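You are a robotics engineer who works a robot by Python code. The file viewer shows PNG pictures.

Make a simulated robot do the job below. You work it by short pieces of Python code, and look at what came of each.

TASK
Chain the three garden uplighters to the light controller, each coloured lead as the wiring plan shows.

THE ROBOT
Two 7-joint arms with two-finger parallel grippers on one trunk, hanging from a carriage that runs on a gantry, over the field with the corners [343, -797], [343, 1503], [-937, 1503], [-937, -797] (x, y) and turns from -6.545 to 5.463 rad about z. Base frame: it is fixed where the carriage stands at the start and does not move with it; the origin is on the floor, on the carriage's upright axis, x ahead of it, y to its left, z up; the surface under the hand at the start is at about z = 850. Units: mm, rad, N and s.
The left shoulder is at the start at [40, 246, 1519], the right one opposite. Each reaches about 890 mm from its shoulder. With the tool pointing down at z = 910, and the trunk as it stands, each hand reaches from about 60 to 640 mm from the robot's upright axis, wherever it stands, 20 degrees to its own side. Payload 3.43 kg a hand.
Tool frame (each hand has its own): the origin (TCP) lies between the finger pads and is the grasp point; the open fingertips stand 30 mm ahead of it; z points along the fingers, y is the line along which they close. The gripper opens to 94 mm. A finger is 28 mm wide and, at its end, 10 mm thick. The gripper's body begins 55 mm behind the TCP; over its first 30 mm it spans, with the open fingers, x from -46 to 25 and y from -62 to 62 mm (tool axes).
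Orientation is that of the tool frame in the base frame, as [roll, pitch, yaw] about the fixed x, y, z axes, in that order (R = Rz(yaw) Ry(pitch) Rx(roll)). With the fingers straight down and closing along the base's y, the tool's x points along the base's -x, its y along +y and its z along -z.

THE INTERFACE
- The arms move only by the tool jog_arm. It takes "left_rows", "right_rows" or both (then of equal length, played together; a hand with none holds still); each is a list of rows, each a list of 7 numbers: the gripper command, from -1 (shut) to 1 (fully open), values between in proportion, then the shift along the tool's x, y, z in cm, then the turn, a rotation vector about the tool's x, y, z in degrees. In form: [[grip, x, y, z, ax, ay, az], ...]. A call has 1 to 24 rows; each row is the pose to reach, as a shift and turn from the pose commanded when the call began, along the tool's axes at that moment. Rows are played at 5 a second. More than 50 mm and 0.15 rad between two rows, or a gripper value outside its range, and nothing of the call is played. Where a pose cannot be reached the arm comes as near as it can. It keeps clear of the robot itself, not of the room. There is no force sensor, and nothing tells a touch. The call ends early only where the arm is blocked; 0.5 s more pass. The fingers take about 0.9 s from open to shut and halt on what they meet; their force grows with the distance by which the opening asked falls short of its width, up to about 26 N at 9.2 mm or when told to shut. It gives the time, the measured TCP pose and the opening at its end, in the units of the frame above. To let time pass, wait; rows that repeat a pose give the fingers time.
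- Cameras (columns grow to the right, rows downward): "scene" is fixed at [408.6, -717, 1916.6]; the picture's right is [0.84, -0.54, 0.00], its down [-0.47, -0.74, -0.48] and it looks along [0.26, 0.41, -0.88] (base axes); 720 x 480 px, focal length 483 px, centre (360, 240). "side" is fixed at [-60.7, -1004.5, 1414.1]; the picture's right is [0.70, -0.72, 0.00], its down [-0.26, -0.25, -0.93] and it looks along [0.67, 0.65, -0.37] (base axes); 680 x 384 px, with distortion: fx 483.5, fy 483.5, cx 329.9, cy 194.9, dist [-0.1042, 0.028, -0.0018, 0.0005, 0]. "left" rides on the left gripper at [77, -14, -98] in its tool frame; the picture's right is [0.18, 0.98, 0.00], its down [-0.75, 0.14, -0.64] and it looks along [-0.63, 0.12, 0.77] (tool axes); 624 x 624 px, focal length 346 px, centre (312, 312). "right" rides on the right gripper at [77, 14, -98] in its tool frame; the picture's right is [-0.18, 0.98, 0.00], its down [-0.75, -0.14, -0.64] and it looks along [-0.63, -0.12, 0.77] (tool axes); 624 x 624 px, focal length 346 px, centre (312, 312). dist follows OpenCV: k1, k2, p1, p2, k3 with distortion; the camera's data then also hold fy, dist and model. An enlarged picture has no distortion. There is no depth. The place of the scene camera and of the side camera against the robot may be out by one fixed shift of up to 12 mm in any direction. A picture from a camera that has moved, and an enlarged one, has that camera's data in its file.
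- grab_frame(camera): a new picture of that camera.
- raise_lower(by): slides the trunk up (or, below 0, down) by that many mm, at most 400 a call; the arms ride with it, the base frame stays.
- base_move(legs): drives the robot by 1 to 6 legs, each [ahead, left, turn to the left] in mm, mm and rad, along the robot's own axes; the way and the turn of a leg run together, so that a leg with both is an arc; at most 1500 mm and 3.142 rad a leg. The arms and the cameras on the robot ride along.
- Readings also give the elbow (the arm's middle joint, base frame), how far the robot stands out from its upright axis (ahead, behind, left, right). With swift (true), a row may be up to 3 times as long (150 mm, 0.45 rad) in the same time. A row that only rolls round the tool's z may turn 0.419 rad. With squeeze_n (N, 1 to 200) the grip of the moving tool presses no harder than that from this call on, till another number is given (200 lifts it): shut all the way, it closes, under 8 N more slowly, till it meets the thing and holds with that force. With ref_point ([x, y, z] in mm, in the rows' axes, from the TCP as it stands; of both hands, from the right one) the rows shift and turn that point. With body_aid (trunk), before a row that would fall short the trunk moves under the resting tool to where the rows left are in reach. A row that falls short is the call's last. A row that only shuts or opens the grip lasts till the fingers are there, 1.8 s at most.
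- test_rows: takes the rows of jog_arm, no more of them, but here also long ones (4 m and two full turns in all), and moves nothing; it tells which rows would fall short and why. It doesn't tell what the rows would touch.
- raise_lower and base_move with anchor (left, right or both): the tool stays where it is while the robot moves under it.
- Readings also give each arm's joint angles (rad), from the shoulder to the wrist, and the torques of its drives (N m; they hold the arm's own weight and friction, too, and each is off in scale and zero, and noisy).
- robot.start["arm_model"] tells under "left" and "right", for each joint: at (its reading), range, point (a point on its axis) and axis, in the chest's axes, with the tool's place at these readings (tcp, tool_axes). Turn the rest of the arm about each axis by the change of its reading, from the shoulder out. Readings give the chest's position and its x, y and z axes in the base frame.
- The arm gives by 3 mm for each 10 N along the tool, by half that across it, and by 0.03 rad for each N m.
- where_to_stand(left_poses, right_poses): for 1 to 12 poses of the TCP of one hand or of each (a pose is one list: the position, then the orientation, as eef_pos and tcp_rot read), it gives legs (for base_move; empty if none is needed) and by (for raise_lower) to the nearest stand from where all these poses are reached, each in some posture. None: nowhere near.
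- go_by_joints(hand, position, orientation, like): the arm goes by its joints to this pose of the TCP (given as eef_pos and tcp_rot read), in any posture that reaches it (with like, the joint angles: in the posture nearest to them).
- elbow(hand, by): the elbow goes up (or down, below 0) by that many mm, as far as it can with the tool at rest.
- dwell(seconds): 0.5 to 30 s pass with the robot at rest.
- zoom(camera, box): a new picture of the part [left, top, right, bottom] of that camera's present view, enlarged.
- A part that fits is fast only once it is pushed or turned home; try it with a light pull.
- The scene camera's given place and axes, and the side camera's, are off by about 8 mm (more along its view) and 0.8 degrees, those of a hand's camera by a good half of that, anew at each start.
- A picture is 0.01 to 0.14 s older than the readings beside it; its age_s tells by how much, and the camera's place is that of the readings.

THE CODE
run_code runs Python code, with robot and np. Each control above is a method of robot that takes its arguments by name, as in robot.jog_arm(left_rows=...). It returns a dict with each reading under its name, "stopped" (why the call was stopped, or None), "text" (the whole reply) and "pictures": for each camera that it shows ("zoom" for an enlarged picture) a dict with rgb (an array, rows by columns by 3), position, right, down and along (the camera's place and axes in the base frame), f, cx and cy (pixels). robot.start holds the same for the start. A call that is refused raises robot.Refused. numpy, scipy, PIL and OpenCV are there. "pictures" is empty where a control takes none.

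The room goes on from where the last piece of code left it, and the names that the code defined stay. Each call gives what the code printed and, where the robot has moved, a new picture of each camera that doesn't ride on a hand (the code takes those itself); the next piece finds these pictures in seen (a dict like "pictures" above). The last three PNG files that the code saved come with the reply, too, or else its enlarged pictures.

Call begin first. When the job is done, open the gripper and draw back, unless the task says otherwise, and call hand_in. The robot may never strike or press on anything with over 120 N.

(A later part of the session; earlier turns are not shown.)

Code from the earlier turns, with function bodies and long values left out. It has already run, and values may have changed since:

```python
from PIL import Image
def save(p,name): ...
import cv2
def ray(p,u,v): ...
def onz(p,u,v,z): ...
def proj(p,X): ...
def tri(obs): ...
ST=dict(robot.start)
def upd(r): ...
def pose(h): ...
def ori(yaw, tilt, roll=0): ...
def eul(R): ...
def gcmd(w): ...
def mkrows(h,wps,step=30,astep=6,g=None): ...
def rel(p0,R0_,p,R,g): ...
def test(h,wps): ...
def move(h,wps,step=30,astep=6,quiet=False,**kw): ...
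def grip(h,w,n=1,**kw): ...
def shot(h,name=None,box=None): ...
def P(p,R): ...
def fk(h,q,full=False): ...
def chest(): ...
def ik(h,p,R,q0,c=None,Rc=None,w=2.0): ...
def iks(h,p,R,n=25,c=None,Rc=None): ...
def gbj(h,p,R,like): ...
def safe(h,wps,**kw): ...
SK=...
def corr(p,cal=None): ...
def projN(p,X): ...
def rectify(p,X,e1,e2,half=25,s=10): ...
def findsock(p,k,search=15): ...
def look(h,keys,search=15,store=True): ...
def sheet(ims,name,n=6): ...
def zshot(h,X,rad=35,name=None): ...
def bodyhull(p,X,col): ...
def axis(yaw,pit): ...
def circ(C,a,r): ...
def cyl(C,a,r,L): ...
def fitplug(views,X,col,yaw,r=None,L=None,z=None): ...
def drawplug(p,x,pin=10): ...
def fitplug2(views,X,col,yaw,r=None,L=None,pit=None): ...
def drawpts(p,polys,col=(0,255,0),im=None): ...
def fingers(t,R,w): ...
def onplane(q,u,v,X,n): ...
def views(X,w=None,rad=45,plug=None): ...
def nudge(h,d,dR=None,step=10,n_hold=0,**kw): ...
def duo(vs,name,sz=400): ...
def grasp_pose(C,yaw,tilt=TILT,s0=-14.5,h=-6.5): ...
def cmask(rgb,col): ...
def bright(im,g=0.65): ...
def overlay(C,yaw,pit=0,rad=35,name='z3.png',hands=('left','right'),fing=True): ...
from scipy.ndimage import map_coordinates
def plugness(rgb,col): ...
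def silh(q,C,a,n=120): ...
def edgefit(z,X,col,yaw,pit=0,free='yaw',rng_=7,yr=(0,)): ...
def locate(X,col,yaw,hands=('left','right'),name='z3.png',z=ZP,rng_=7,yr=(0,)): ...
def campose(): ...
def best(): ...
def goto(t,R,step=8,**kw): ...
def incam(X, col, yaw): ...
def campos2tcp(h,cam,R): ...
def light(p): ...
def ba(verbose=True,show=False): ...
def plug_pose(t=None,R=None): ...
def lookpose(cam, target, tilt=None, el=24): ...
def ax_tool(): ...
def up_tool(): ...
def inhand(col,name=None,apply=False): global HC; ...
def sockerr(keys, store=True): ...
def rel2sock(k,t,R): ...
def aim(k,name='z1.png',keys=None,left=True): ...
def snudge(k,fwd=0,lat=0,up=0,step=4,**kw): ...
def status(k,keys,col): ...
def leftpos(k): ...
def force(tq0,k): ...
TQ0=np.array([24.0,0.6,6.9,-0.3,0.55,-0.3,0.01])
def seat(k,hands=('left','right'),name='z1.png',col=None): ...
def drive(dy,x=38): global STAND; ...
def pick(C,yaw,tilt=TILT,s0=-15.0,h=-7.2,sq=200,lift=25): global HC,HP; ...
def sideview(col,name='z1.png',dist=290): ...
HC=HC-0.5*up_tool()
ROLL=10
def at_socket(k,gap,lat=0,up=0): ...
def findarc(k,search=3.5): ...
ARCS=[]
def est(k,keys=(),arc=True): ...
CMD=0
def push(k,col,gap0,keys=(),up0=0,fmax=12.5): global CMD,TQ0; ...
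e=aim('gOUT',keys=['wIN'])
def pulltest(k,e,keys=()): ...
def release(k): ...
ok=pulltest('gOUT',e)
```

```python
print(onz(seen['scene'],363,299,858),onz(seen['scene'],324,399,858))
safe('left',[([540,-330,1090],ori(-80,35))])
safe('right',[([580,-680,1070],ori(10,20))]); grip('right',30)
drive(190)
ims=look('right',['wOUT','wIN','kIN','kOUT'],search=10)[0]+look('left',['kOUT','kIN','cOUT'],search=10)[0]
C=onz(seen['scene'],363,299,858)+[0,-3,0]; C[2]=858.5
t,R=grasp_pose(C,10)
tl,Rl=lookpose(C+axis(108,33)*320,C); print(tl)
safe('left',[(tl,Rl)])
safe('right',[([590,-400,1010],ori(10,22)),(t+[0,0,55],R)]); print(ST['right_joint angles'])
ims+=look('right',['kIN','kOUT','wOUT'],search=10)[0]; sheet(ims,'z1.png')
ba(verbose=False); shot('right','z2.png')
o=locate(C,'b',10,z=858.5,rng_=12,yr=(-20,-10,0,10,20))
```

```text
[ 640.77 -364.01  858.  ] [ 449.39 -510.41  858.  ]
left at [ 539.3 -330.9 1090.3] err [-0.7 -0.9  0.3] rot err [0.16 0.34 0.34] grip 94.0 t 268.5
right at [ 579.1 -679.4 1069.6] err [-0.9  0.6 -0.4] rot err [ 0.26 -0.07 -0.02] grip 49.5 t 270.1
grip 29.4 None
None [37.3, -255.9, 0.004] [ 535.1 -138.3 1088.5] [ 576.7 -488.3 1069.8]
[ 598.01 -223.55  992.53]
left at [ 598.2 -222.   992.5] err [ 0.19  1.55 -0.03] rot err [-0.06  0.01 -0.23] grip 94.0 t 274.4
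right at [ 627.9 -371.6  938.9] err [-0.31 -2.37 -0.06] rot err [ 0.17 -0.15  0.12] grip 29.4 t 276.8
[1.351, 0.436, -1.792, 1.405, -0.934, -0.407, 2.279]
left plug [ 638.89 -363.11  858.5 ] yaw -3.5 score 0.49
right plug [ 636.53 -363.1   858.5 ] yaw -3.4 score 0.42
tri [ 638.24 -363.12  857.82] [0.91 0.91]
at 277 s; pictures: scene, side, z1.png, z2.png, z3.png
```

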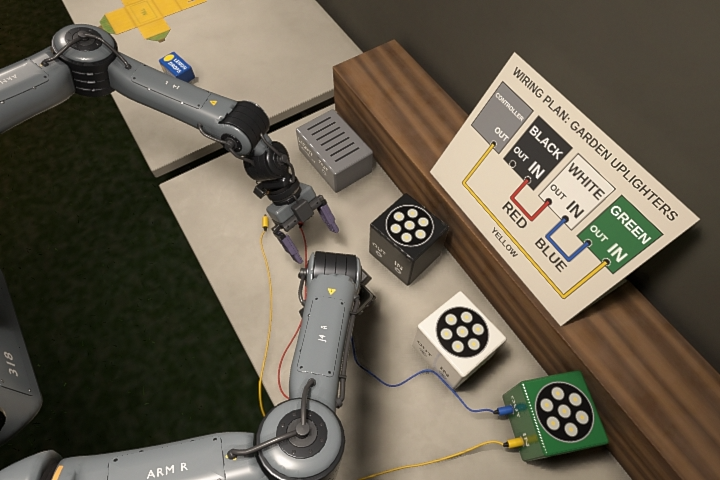

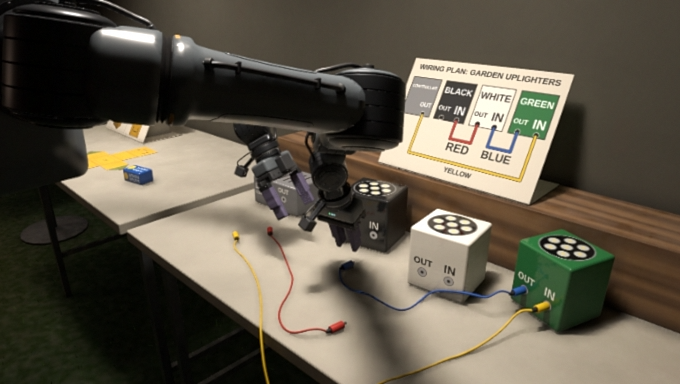

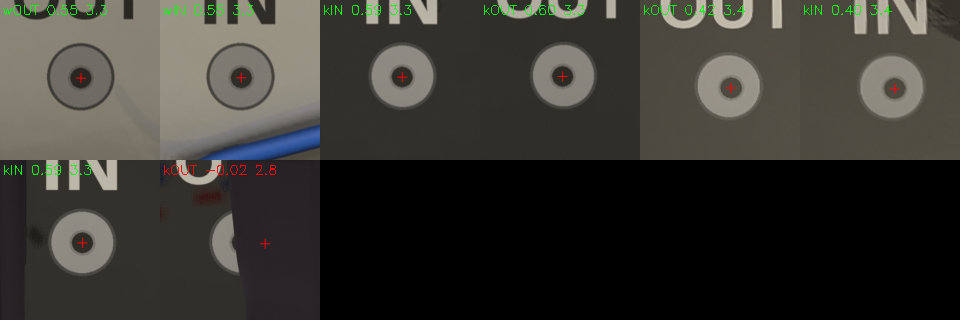

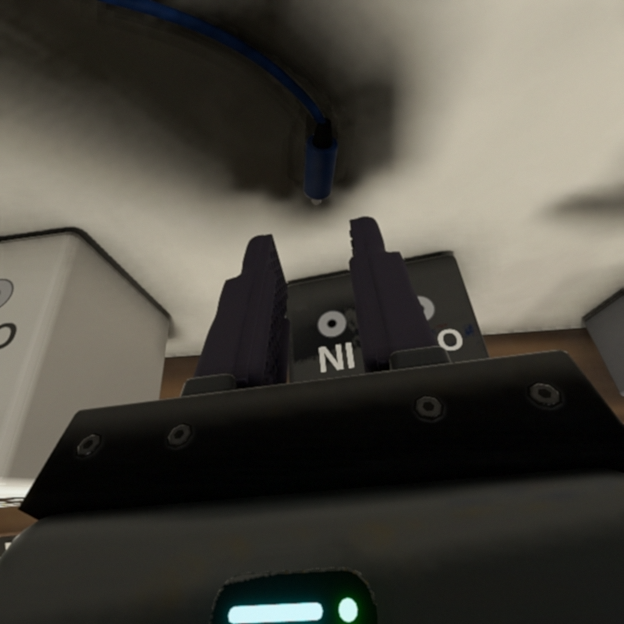

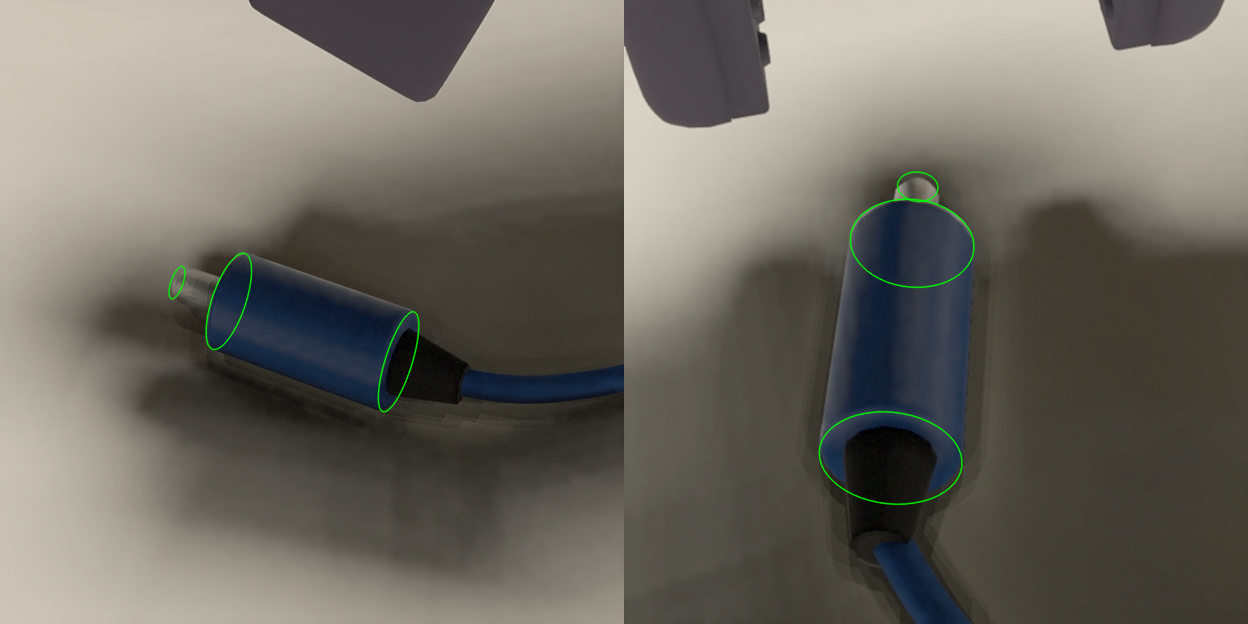

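```python
C=o['tri']; t,R=grasp_pose(C,-3.5); goto(t+[0,0,28],R)
o=locate(C,'b',-3.5,z=858.3)
pick(o['tri'],-3.5,h=-7.2,s0=-15.2)
safe('left',[([570,-200,1060],ori(-80,35))])
safe('right',[([600,-400,960],ori(0,22)),([545,-490,1000],ori(5,22)),([530,-570,980],ori(10,22))],step=15,astep=4)
print(ST['right_grip_width'])
safe('left',[([560,-340,1060],ori(-85,30))])
shot('left','z1.png'); shot('right','z2.png');
```

```text
right at [ 627.9 -363.   912.2] grip 29.4 
left plug [ 638.95 -363.4   858.3 ] yaw -3.5 score 0.47
right plug [ 637.92 -362.33  858.3 ] yaw -3.5 score 0.4
tri [ 638.38 -362.49  858.5 ] [0.48 0.48]
right at [ 624.5 -360.9  895.4] grip 29.4 
right at [ 624.9 -362.9  886.8] grip 29.4 
right at [ 625.3 -362.5  881.9] grip 29.4 
err [ 0.18 -0.24 -0.61]
grip 13.8 None
right at [ 623.9 -361.8  906.9] grip 13.8 
left at [ 570.5 -202.1 1059.5] err [ 0.5 -2.1 -0.5] rot err [-0.02  0.07  0.27] grip 94.0 t 284.7
right at [ 530.3 -571.8  980.1] err [ 0.3 -1.8  0.1] rot err [ 0.24 -0.25  0.08] grip 13.8 t 289.0
13.8
left at [ 561.  -338.1 1059.2] err [ 1.   1.9 -0.8] rot err [0.14 0.14 0.32] grip 94.0 t 290.5
at 291 s; pictures: scene, side, z3.png, z1.png, z2.png
```

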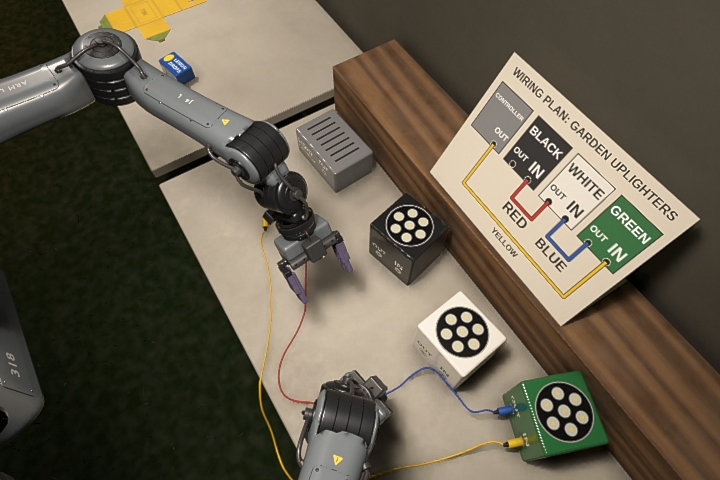

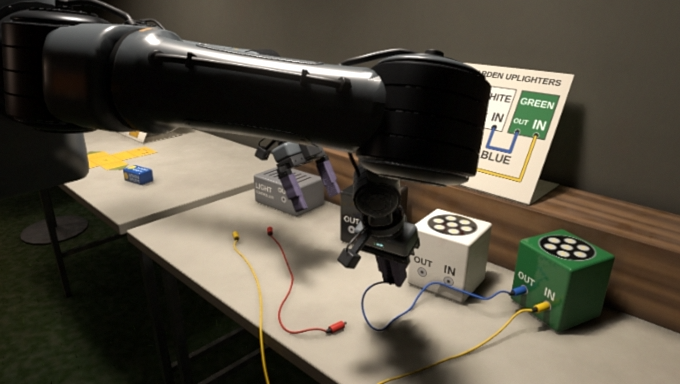

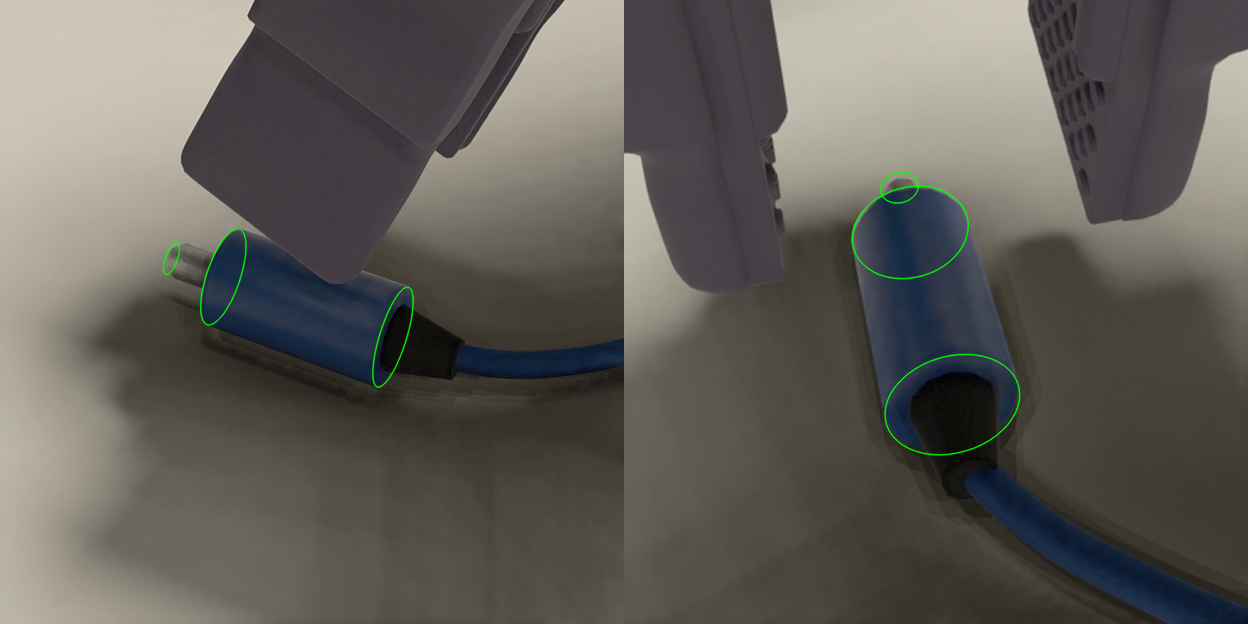

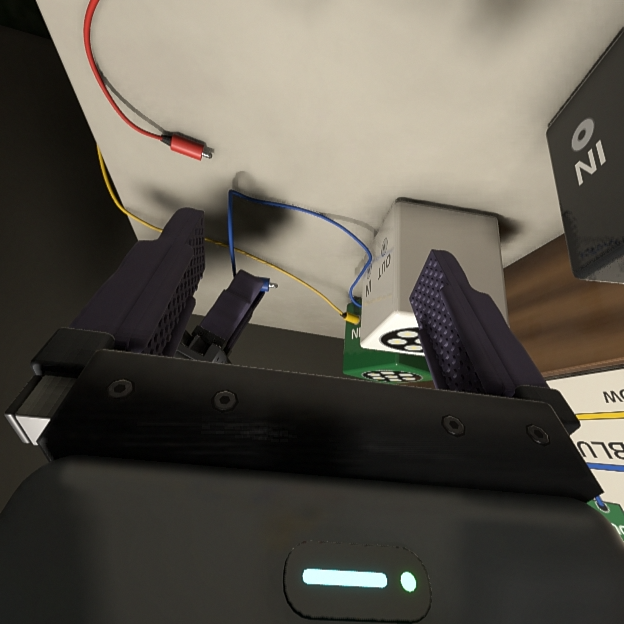

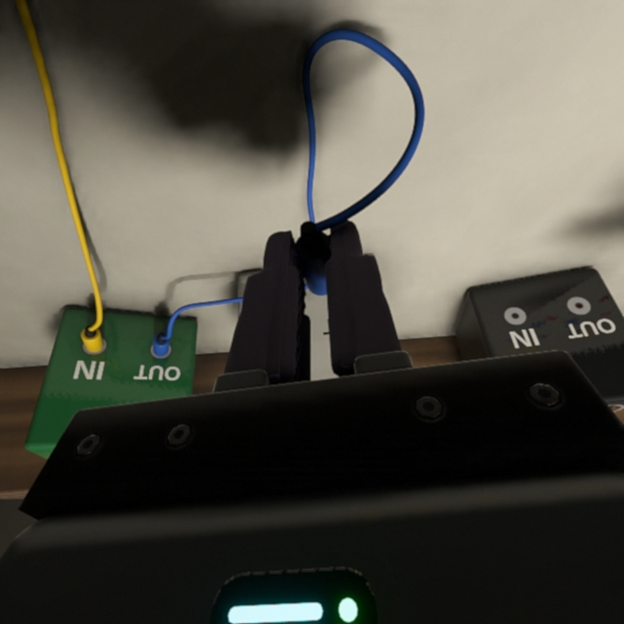

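```python
print(tri([(seen['scene'],431,368),(seen['side'],432,283)]))
safe('right',[([470,-660,990],ori(5,22)),([440,-730,985],ori(0,22))],step=15,astep=4)
print(ST['right_grip_width'],ST['right_joint angles'])
shot('left','z1.png'); shot('right','z2.png');
```

```text
(array([ 665.61, -583.85,  908.16]), array([1.95, 1.95]))
right at [ 441.1 -729.   985.9] err [1.1 1.  0.9] rot err [0.03 0.34 0.45] grip 13.8 t 293.8
13.8 [1.347, 1.576, -1.784, 2.007, -0.803, -0.307, 1.873]
at 294 s; pictures: scene, side, z1.png, z2.png
```

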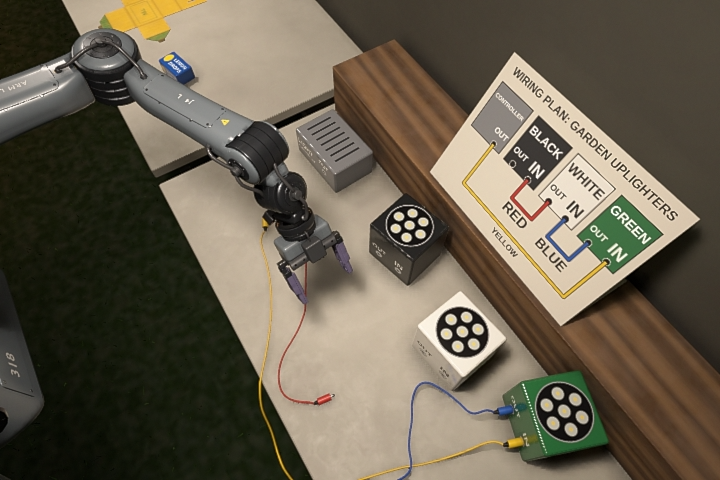

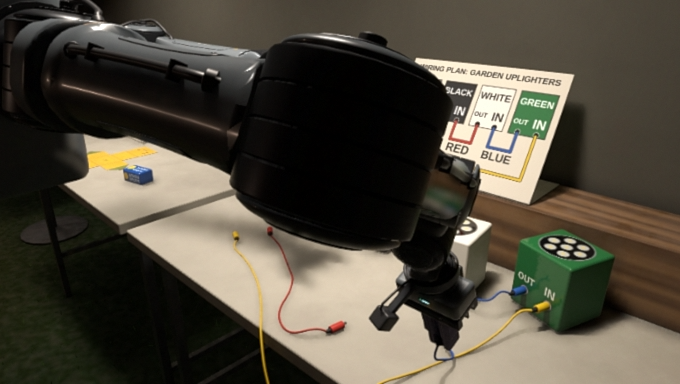

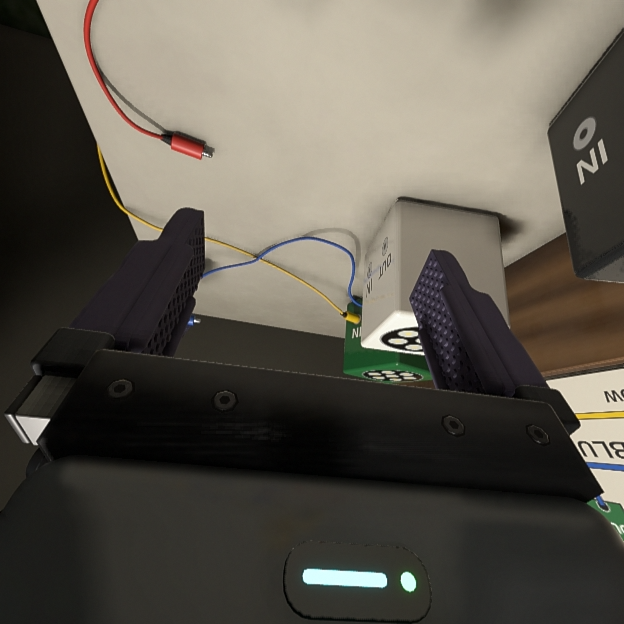

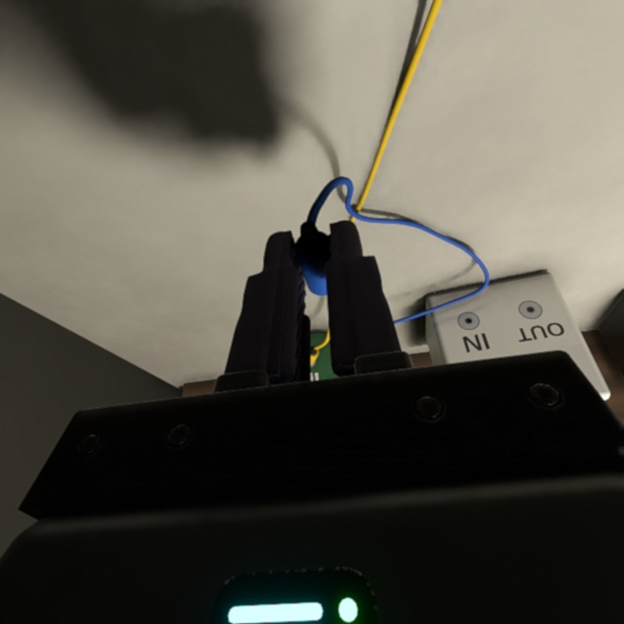

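```python
ROLL=0
safe('right',[([490,-690,985],ori(3,22)),([560,-635,975],ori(6,22)),([595,-610,955],ori(6.5,22))],step=12,astep=4)
C,yw,pt=plug_pose()
tl,Rl=lookpose(C+axis(yw+93,16)*310,C); print(tl)
safe('left',[(tl,Rl)])
inhand('b'); overlay(C,yw,pt,rad=40,name='z3.png')
shot('left','z1.png'); shot('right','z2.png');
```

```text
right at [ 594.1 -611.2  955.9] err [-0.9 -1.2  0.9] rot err [-0.18 -0.08 -0.41] grip 13.8 t 298.0
[ 583.55 -438.76 1010.74]
left at [ 584.1 -439.5 1011.9] err [ 0.55 -0.74  1.16] rot err [ 0.29 -0.34 -0.38] grip 94.0 t 299.2
in-hand shift (tool) [-0.93  0.89 -0.63] score 0.21
at 299 s; pictures: scene, side, z3.png, z1.png, z2.png
```

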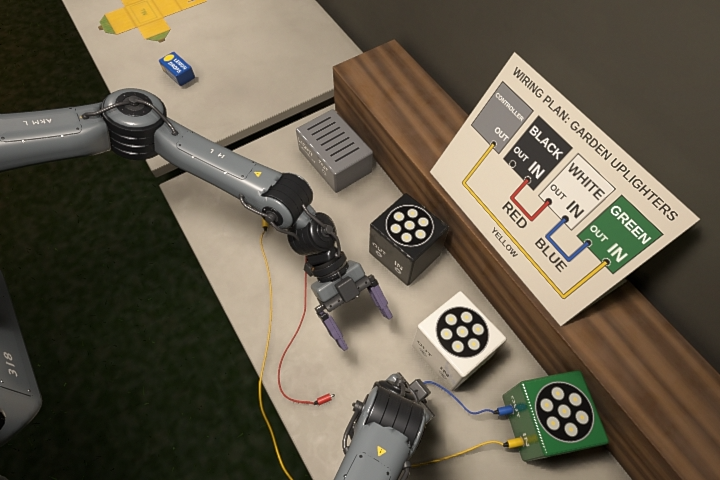

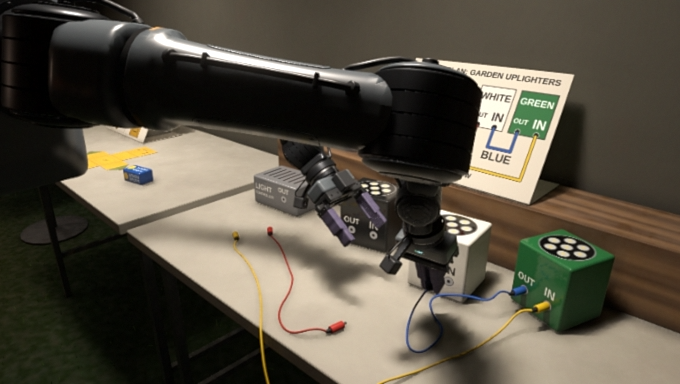

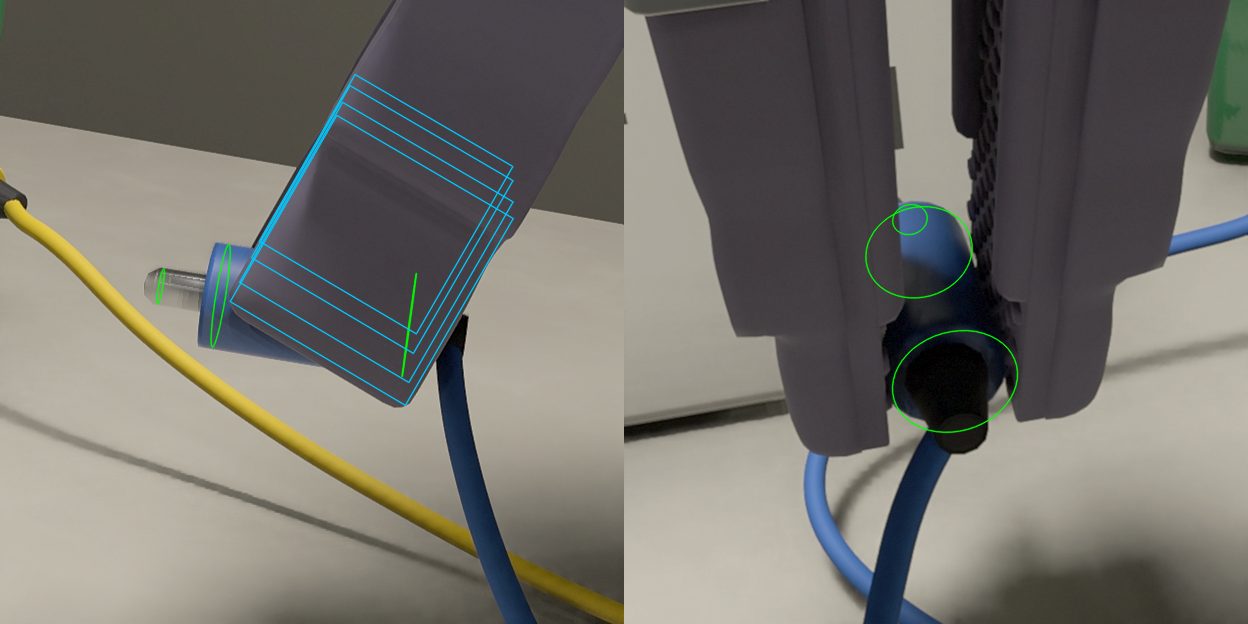

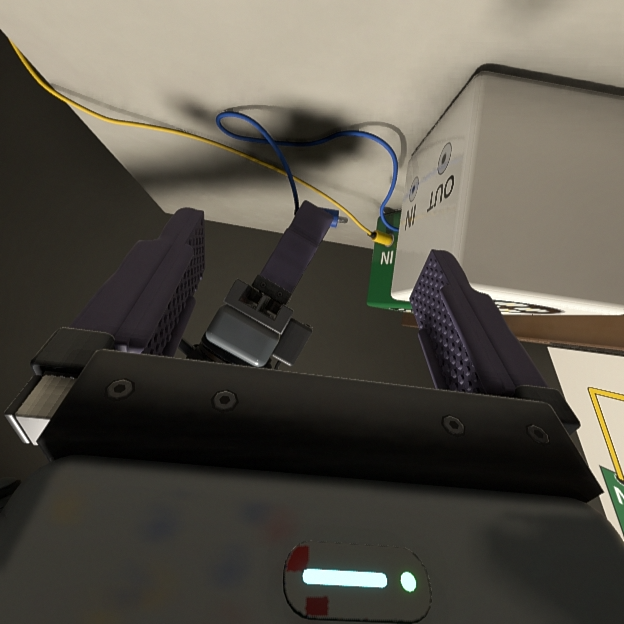

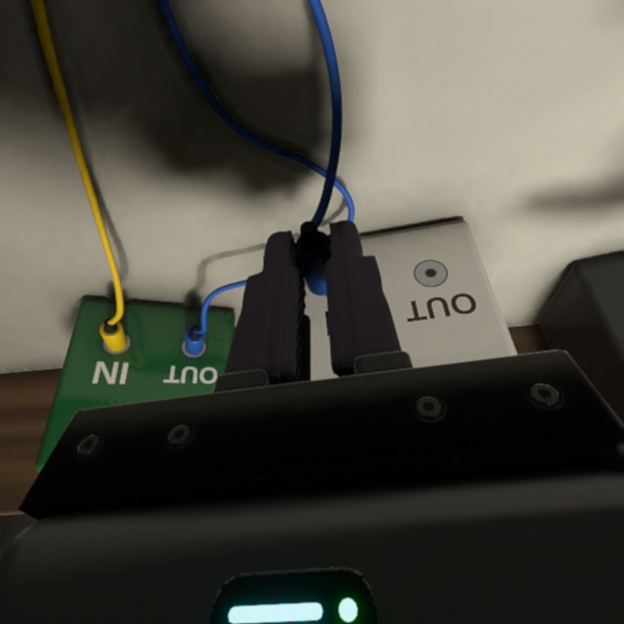

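```python
HC=HC+2.0*ax_tool(); inhand('b',apply=True); print(HC)
t,R=at_socket('wIN',18,3,25); t2,R2=at_socket('wIN',15,3,0)
safe('right',[(t,R),(t2,R2)],step=8,astep=4); print(ST['right_joint angles'])
e=est('wIN',['wOUT'])
snudge('wIN',e[0]-10,-e[1],-e[2]); e=est('wIN',['wOUT'])
snudge('wIN',e[0]-7,-e[1]*.7,-e[2]*.7); e=est('wIN',['wOUT'])
sheet(ARCS,'z2.png',3); ARCS.clear()
aim('wIN',keys=['wOUT']); shot('left','z3.png');
```

```text
in-hand shift (tool) [-0.02  0.56  0.07] score 0.23
[-4.66  0.56 29.84]
right at [ 630.6 -600.4  920.2] err [-0.17  0.8  -1.01] rot err [-0.23 -0.14  0.03] grip 13.8 t 301.5
[1.3, 0.866, -1.785, 1.401, -0.764, -0.253, 1.923]
  gap,lat,up [14.82  3.23 -0.15] ang [-0.01  0.06] | readings [14.84  3.73 -0.42] ['wOUT', 'wIN']
right at [ 635.5 -604.   920.1] grip 13.8 
  gap,lat,up [10.38 -0.58 -0.61] ang [0.09 0.06] | readings [10.47 -0.66 -0.82] ['wOUT', 'wIN']
right at [ 638.9 -603.1  921.5] grip 13.8 
  gap,lat,up [ 6.95 -0.93 -0.48] ang [0.02 0.01] | readings [ 7.02 -0.47 -0.44] ['wOUT', 'wIN']
seen ['wOUT'] gap,lat,up [ 6.87 -0.98 -0.47] yaw,pitch [0.02 0.01]
at 303 s; pictures: scene, side, z2.png, z1.png, z3.png
```

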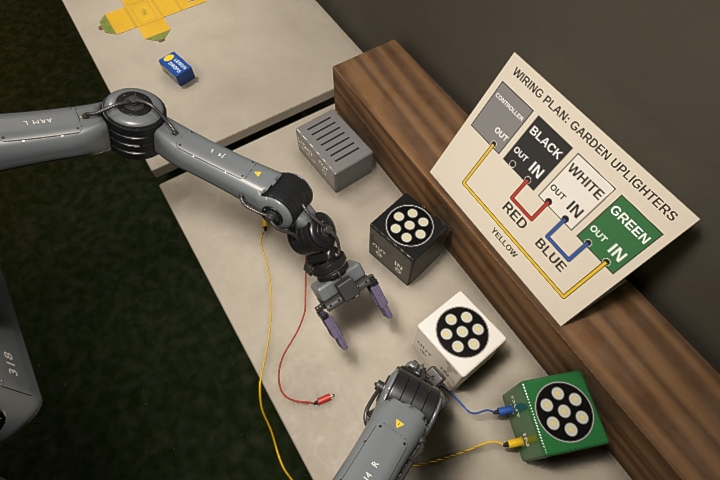

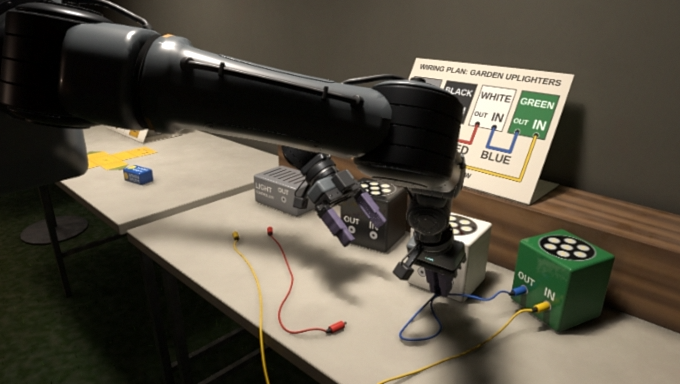

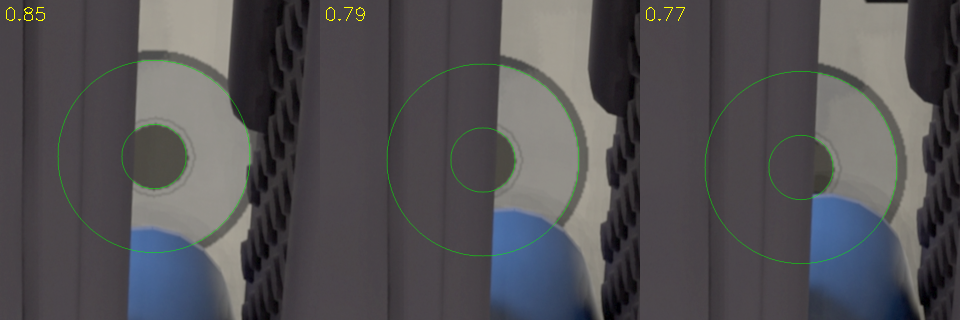

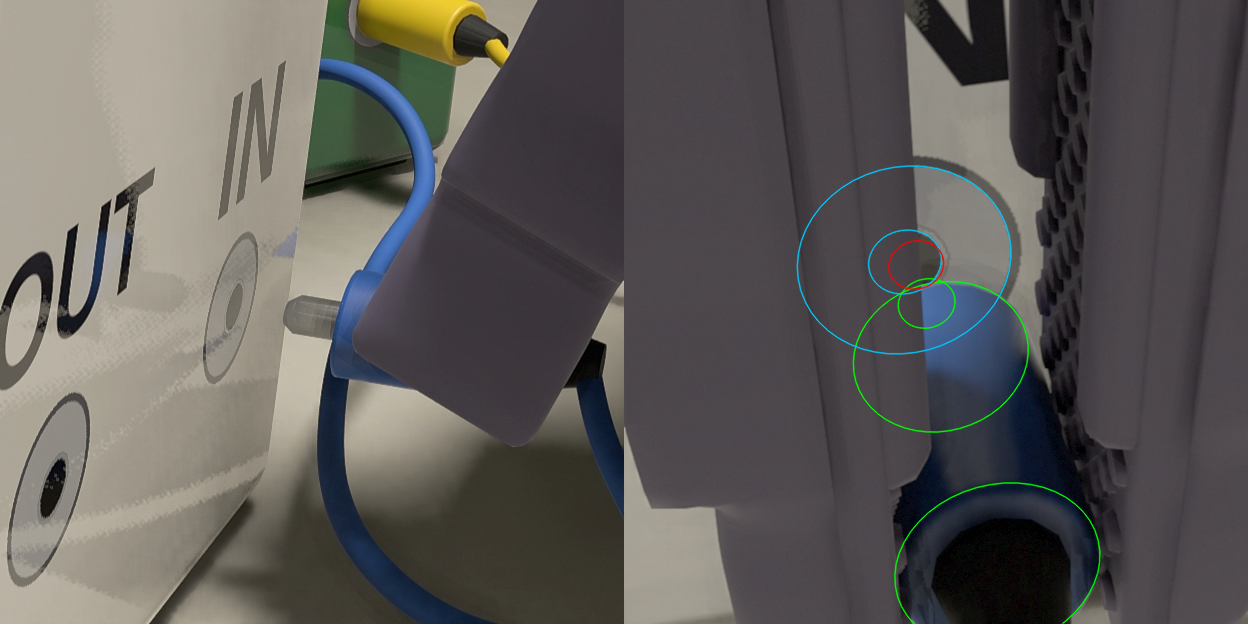

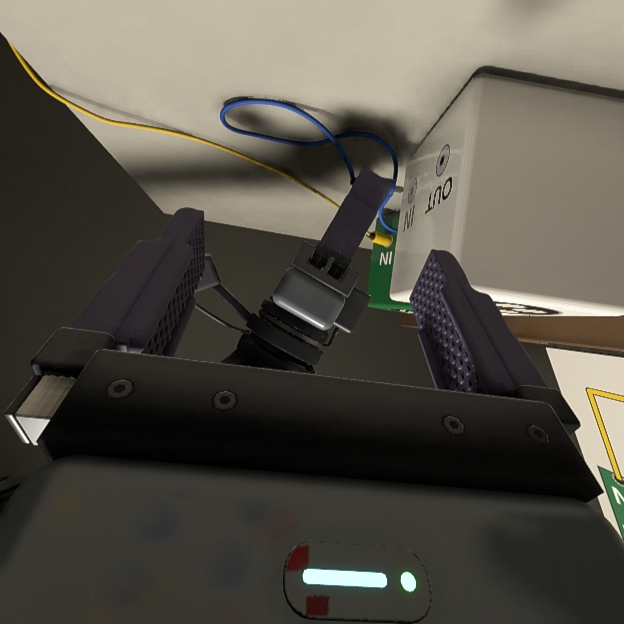

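```python
snudge('wIN',1.0,1.0,0.3); e=est('wIN',['wOUT'],arc=False)
e=push('wIN','b',e[0],keys=['wOUT'])
aim('wIN',keys=['wOUT']);
```

```text
right at [ 641.4 -602.1  920.9] grip 13.8 
  gap,lat,up [4.74 1.14 0.24] ang [0.11 0.15] | readings [4.57 1.37 0.66] ['wOUT']
right at [ 643.8 -600.3  921.3] grip 13.8 
right at [ 644.8 -600.9  921.3] grip 13.8 
  gap,lat,up [ 0.78  1.25 -0.12] ang [0.1  0.16] | readings [ 0.79  1.02 -0.24] ['wOUT']
  cmd 0.5 force [ 0.41 -0.22 -0.66]
right at [ 646.3 -602.1  920.1] grip 13.8 
  gap,lat,up [-0.65  0.28 -0.63] ang [-0.01  0.01] | readings [-0.34  0.48 -1.05] ['wOUT']
  cmd -1.5 force [1.09 1.25 0.22]
right at [ 649.  -601.9  920.4] grip 13.8 
  gap,lat,up [-2.75  0.43 -1.02] ang [-0.12 -0.05] | readings [-2.64  0.68 -1.11] ['wOUT']
  cmd -3.5 force [ 2.36  1.32 -1.85]
right at [ 649.4 -601.6  921. ] grip 13.8 
  gap,lat,up [-3.37  0.08 -0.61] ang [-0.14 -0.05] | readings [-3.51 -0.08 -0.51] ['wOUT']
  cmd -5.5 force [ 2.69  1.26 -0.68]
right at [ 649.  -602.4  921. ] grip 13.8 
  gap,lat,up [-3.51  0.28 -0.59] ang [-0.1  -0.18] | readings [-3.23  0.94 -0.68] ['wOUT']
  cmd -7.5 force [4.07 1.66 0.35]
right at [ 650.2 -600.3  920.4] grip 13.8 
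  gap,lat,up [-4.98  0.55 -1.04] ang [-0.07 -0.34] | readings [-4.61  1.36 -1.19] ['wOUT']
  cmd -9.0 force [ 5.39  1.27 -0.87]
right at [ 651.  -602.1  922.2] grip 13.8 
  gap,lat,up [-4.99 -0.02 -0.08] ang [-0.13 -0.3 ] | readings [-5.59 -0.03  0.91] ['wOUT']
  cmd -10.5 force [ 6.77  1.95 -1.73]
right at [ 651.9 -599.8  919.3] grip 13.8 
  gap,lat,up [-6.62  0.51 -1.27] ang [-0.08 -0.5 ] | readings [-6.27  0.86 -1.66] ['wOUT']
  cmd -12.0 force [ 8.3   1.15 -2.15]
right at [ 654.2 -601.1  919.6] grip 13.8 
  gap,lat,up [-8.8   0.33 -1.12] ang [-0.04 -0.54] | readings [-8.5   0.35 -1.59] ['wOUT']
  cmd -13.5 force [ 8.38  1.68 -2.19]
right at [ 655.8 -601.   921.3] grip 13.8 
  gap,lat,up [-9.78  0.4  -0.91] ang [ 0.02 -0.51] | readings [-9.63  0.88 -0.87] ['wOUT']
  cmd -15.0 force [ 8.1   1.09 -2.23]
right at [ 655.9 -601.   920.6] grip 13.8 
  gap,lat,up [-10.77   0.32  -0.88] ang [-0.03 -0.57] | readings [-10.61   0.72  -0.92] ['wOUT']
  cmd -16.5 force [ 8.85  0.57 -0.95]
right at [ 655.9 -601.   920.7] grip 13.8 
  gap,lat,up [-10.75   0.32  -0.86] ang [ 0.02 -0.64] | readings [-10.59   0.7   -0.89] ['wOUT']
  cmd -18.0 force [11.57  0.66 -1.59]
right at [ 656.  -601.   920.7] grip 13.8 
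  gap,lat,up [-10.58   0.21  -0.73] ang [ 0.05 -0.86] | readings [-10.58   0.43  -0.6 ] ['wOUT']
  cmd -19.5 force [13.71  0.   -2.17]
in-hand shift (tool) [-0.03 -0.1  -0.04] score 0.24
seen ['wOUT'] gap,lat,up [-10.59   0.15  -0.75] yaw,pitch [ 0.05 -0.86]
at 311 s; pictures: scene, side, z1.png
```

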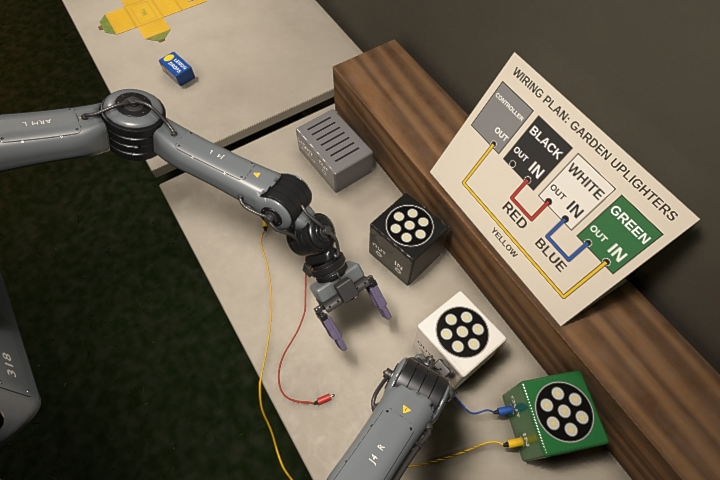

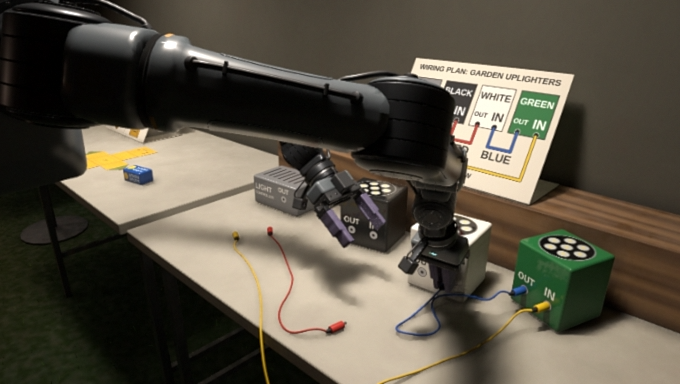

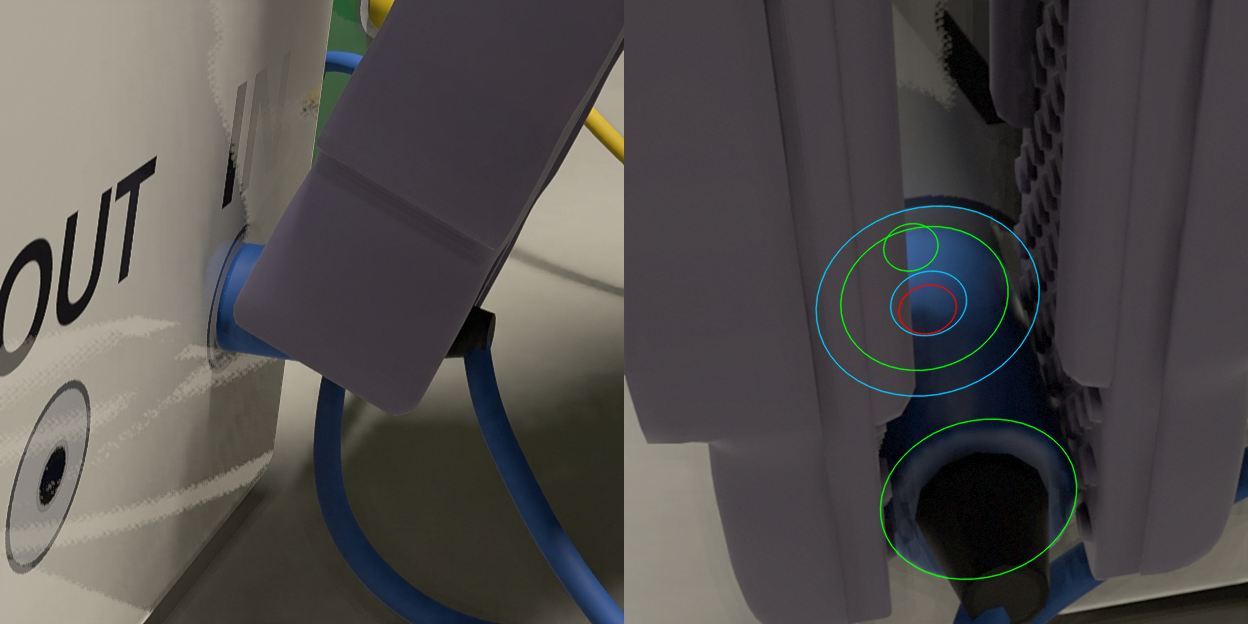

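```python
ok=pulltest('wIN',e,['wOUT']); print(ok)
if ok:
    release('wIN'); seat('wIN')
    C=np.array([450.,-511,858.3]); t,R=grasp_pose(C,-10)
    tl,Rl=lookpose(C+axis(92,35)*320,C); print(tl)
    if safe('left',[([540,-380,1040],ori(-88,45)),(tl,Rl)]) is not None:
        safe('right',[([520,-570,1010],ori(0,22)),(t+[0,0,45],R)]); print(ST['right_joint angles'])
        o=locate(C,'r',-10,z=858.3,rng_=10,yr=(-20,-10,0,10,20))
```

```text
lag 8.918416665326474
right at [ 655.7 -600.9  920.4] grip 13.8 
  gap,lat,up [-10.67   0.16  -0.7 ] ang [-0.13 -0.08] | readings [-10.63   0.14  -0.8 ] ['wOUT']
  force [1.27 2.21 2.16]
right at [ 655.6 -600.9  920.2] grip 13.8 
  gap,lat,up [-10.29   0.13  -0.61] ang [-0.12  0.04] | readings [-9.98  0.29 -0.98] ['wOUT']
  force [-3.32  2.76  4.01]
right at [ 655.6 -600.9  920.3] grip 13.8 
  gap,lat,up [-10.25   0.12  -0.61] ang [-0.17 -0.09] | readings [-10.07   0.35  -0.77] ['wOUT']
  force [0.16 2.31 2.81]
True
grip 29.7 None
right at [ 649.7 -601.   932.1] grip 29.7 
right at [ 633.8 -604.   987.2] grip 29.7 
[ 448.74 -366.08  997.5 ]
left at [ 448.7 -364.9 1000.1] err [-0.04  1.18  2.6 ] rot err [-0.34  0.09  0.33] grip 94.0 t 317.6
right at [ 436.6 -507.6  928.8] err [-0.84  1.18 -0.16] rot err [ 0.   -0.18  0.41] grip 29.7 t 320.1
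[1.255, 0.949, -1.854, 2.114, -1.03, -0.794, 2.756]
left plug [ 457.49 -502.31  858.3 ] yaw -9.6 score 0.58
right plug [ 457.91 -503.36  858.3 ] yaw -9.4 score 0.43
tri [ 457.77 -503.22  857.98] [0.36 0.36]
at 320 s; pictures: scene, side, z1.png, z3.png
```

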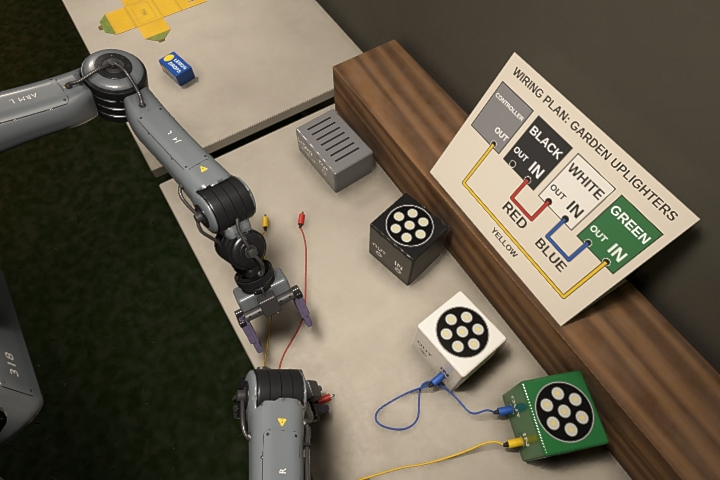

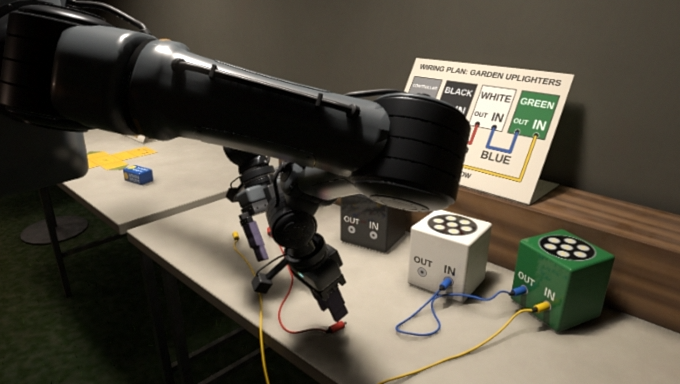

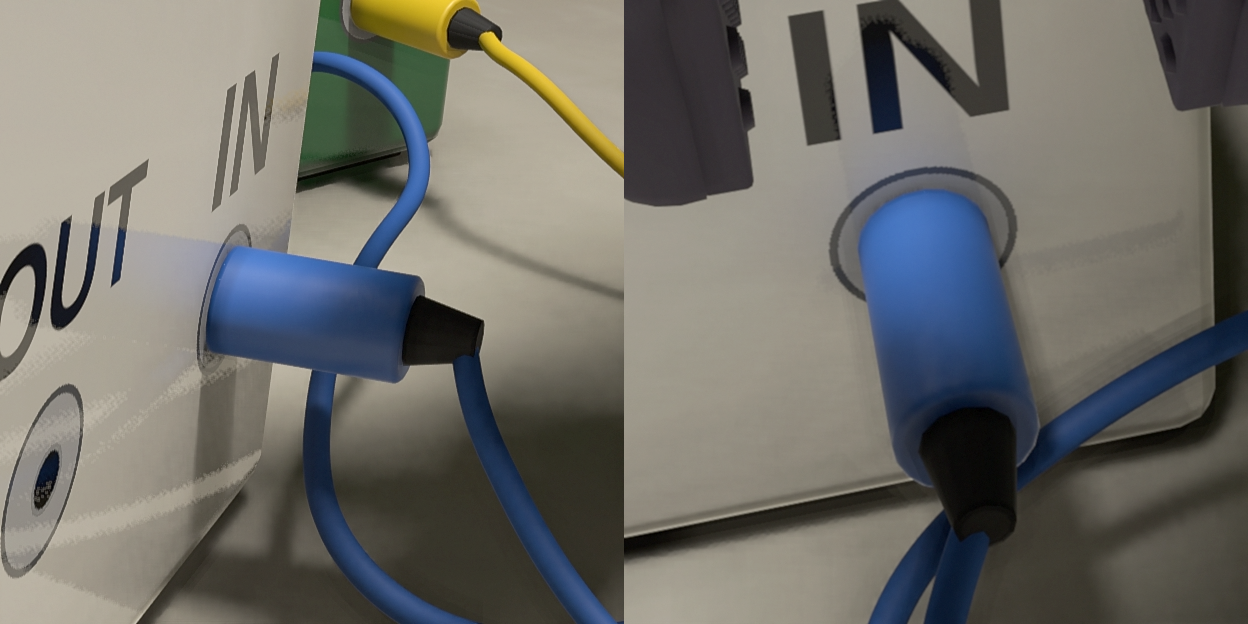

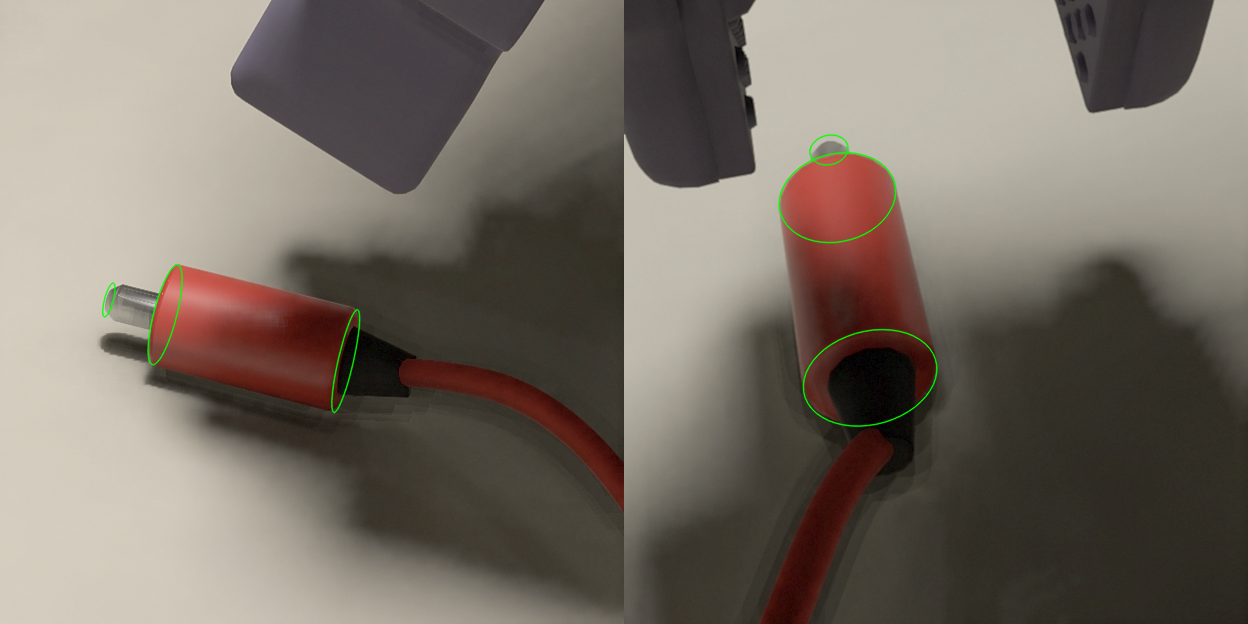

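```python
C=o['tri']; t,R=grasp_pose(C,-9.5); goto(t+[0,0,28],R)
o=locate(C,'r',-9.5,z=858.3)
pick(o['tri'],-9.5,h=-7.2,s0=-15.0)
safe('left',[([520,-310,1030],ori(-85,45))])
safe('right',[([500,-515,940],ori(0,22)),([590,-547,935],ori(6.5,22))],step=12,astep=4)
C,yw,pt=plug_pose()
tl,Rl=lookpose(C+axis(yw+91,16)*310,C); print(tl)
safe('left',[(tl,Rl)])
inhand('r'); overlay(C,yw,pt,rad=40,name='z3.png')
shot('left','z1.png');
```

```text
right at [ 444.9 -501.3  912.3] grip 29.7 
left plug [ 457.36 -502.12  858.3 ] yaw -9.2 score 0.49
right plug [ 458.72 -503.94  858.3 ] yaw -9.4 score 0.42
tri [ 457.89 -503.48  858.13] [0.8 0.8]
right at [ 445.4 -500.4  895.9] grip 29.7 
right at [ 444.3 -501.7  885.5] grip 29.7 
right at [ 444.2 -502.5  882.7] grip 29.7 
err [-0.34 -0.54 -0.04]
grip 13.2 None
right at [ 443.6 -502.4  908.6] grip 13.1 
left at [ 520.3 -308.8 1031.4] err [0.3 1.2 1.4] rot err [ 0.43 -0.07  0.27] grip 94.0 t 327.2
right at [ 590.9 -545.5  937.2] err [0.9 1.5 2.2] rot err [-0.08 -0.07  0.2 ] grip 13.1 t 330.3
[ 584.59 -372.35  992.57]
left at [ 584.2 -373.8  990.2] err [-0.39 -1.45 -2.37] rot err [-0.2   0.09 -0.31] grip 94.0 t 331.6
in-hand shift (tool) [-0.18  0.57 -0.06] score 0.17
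at 332 s; pictures: scene, side, z3.png, z1.png
```

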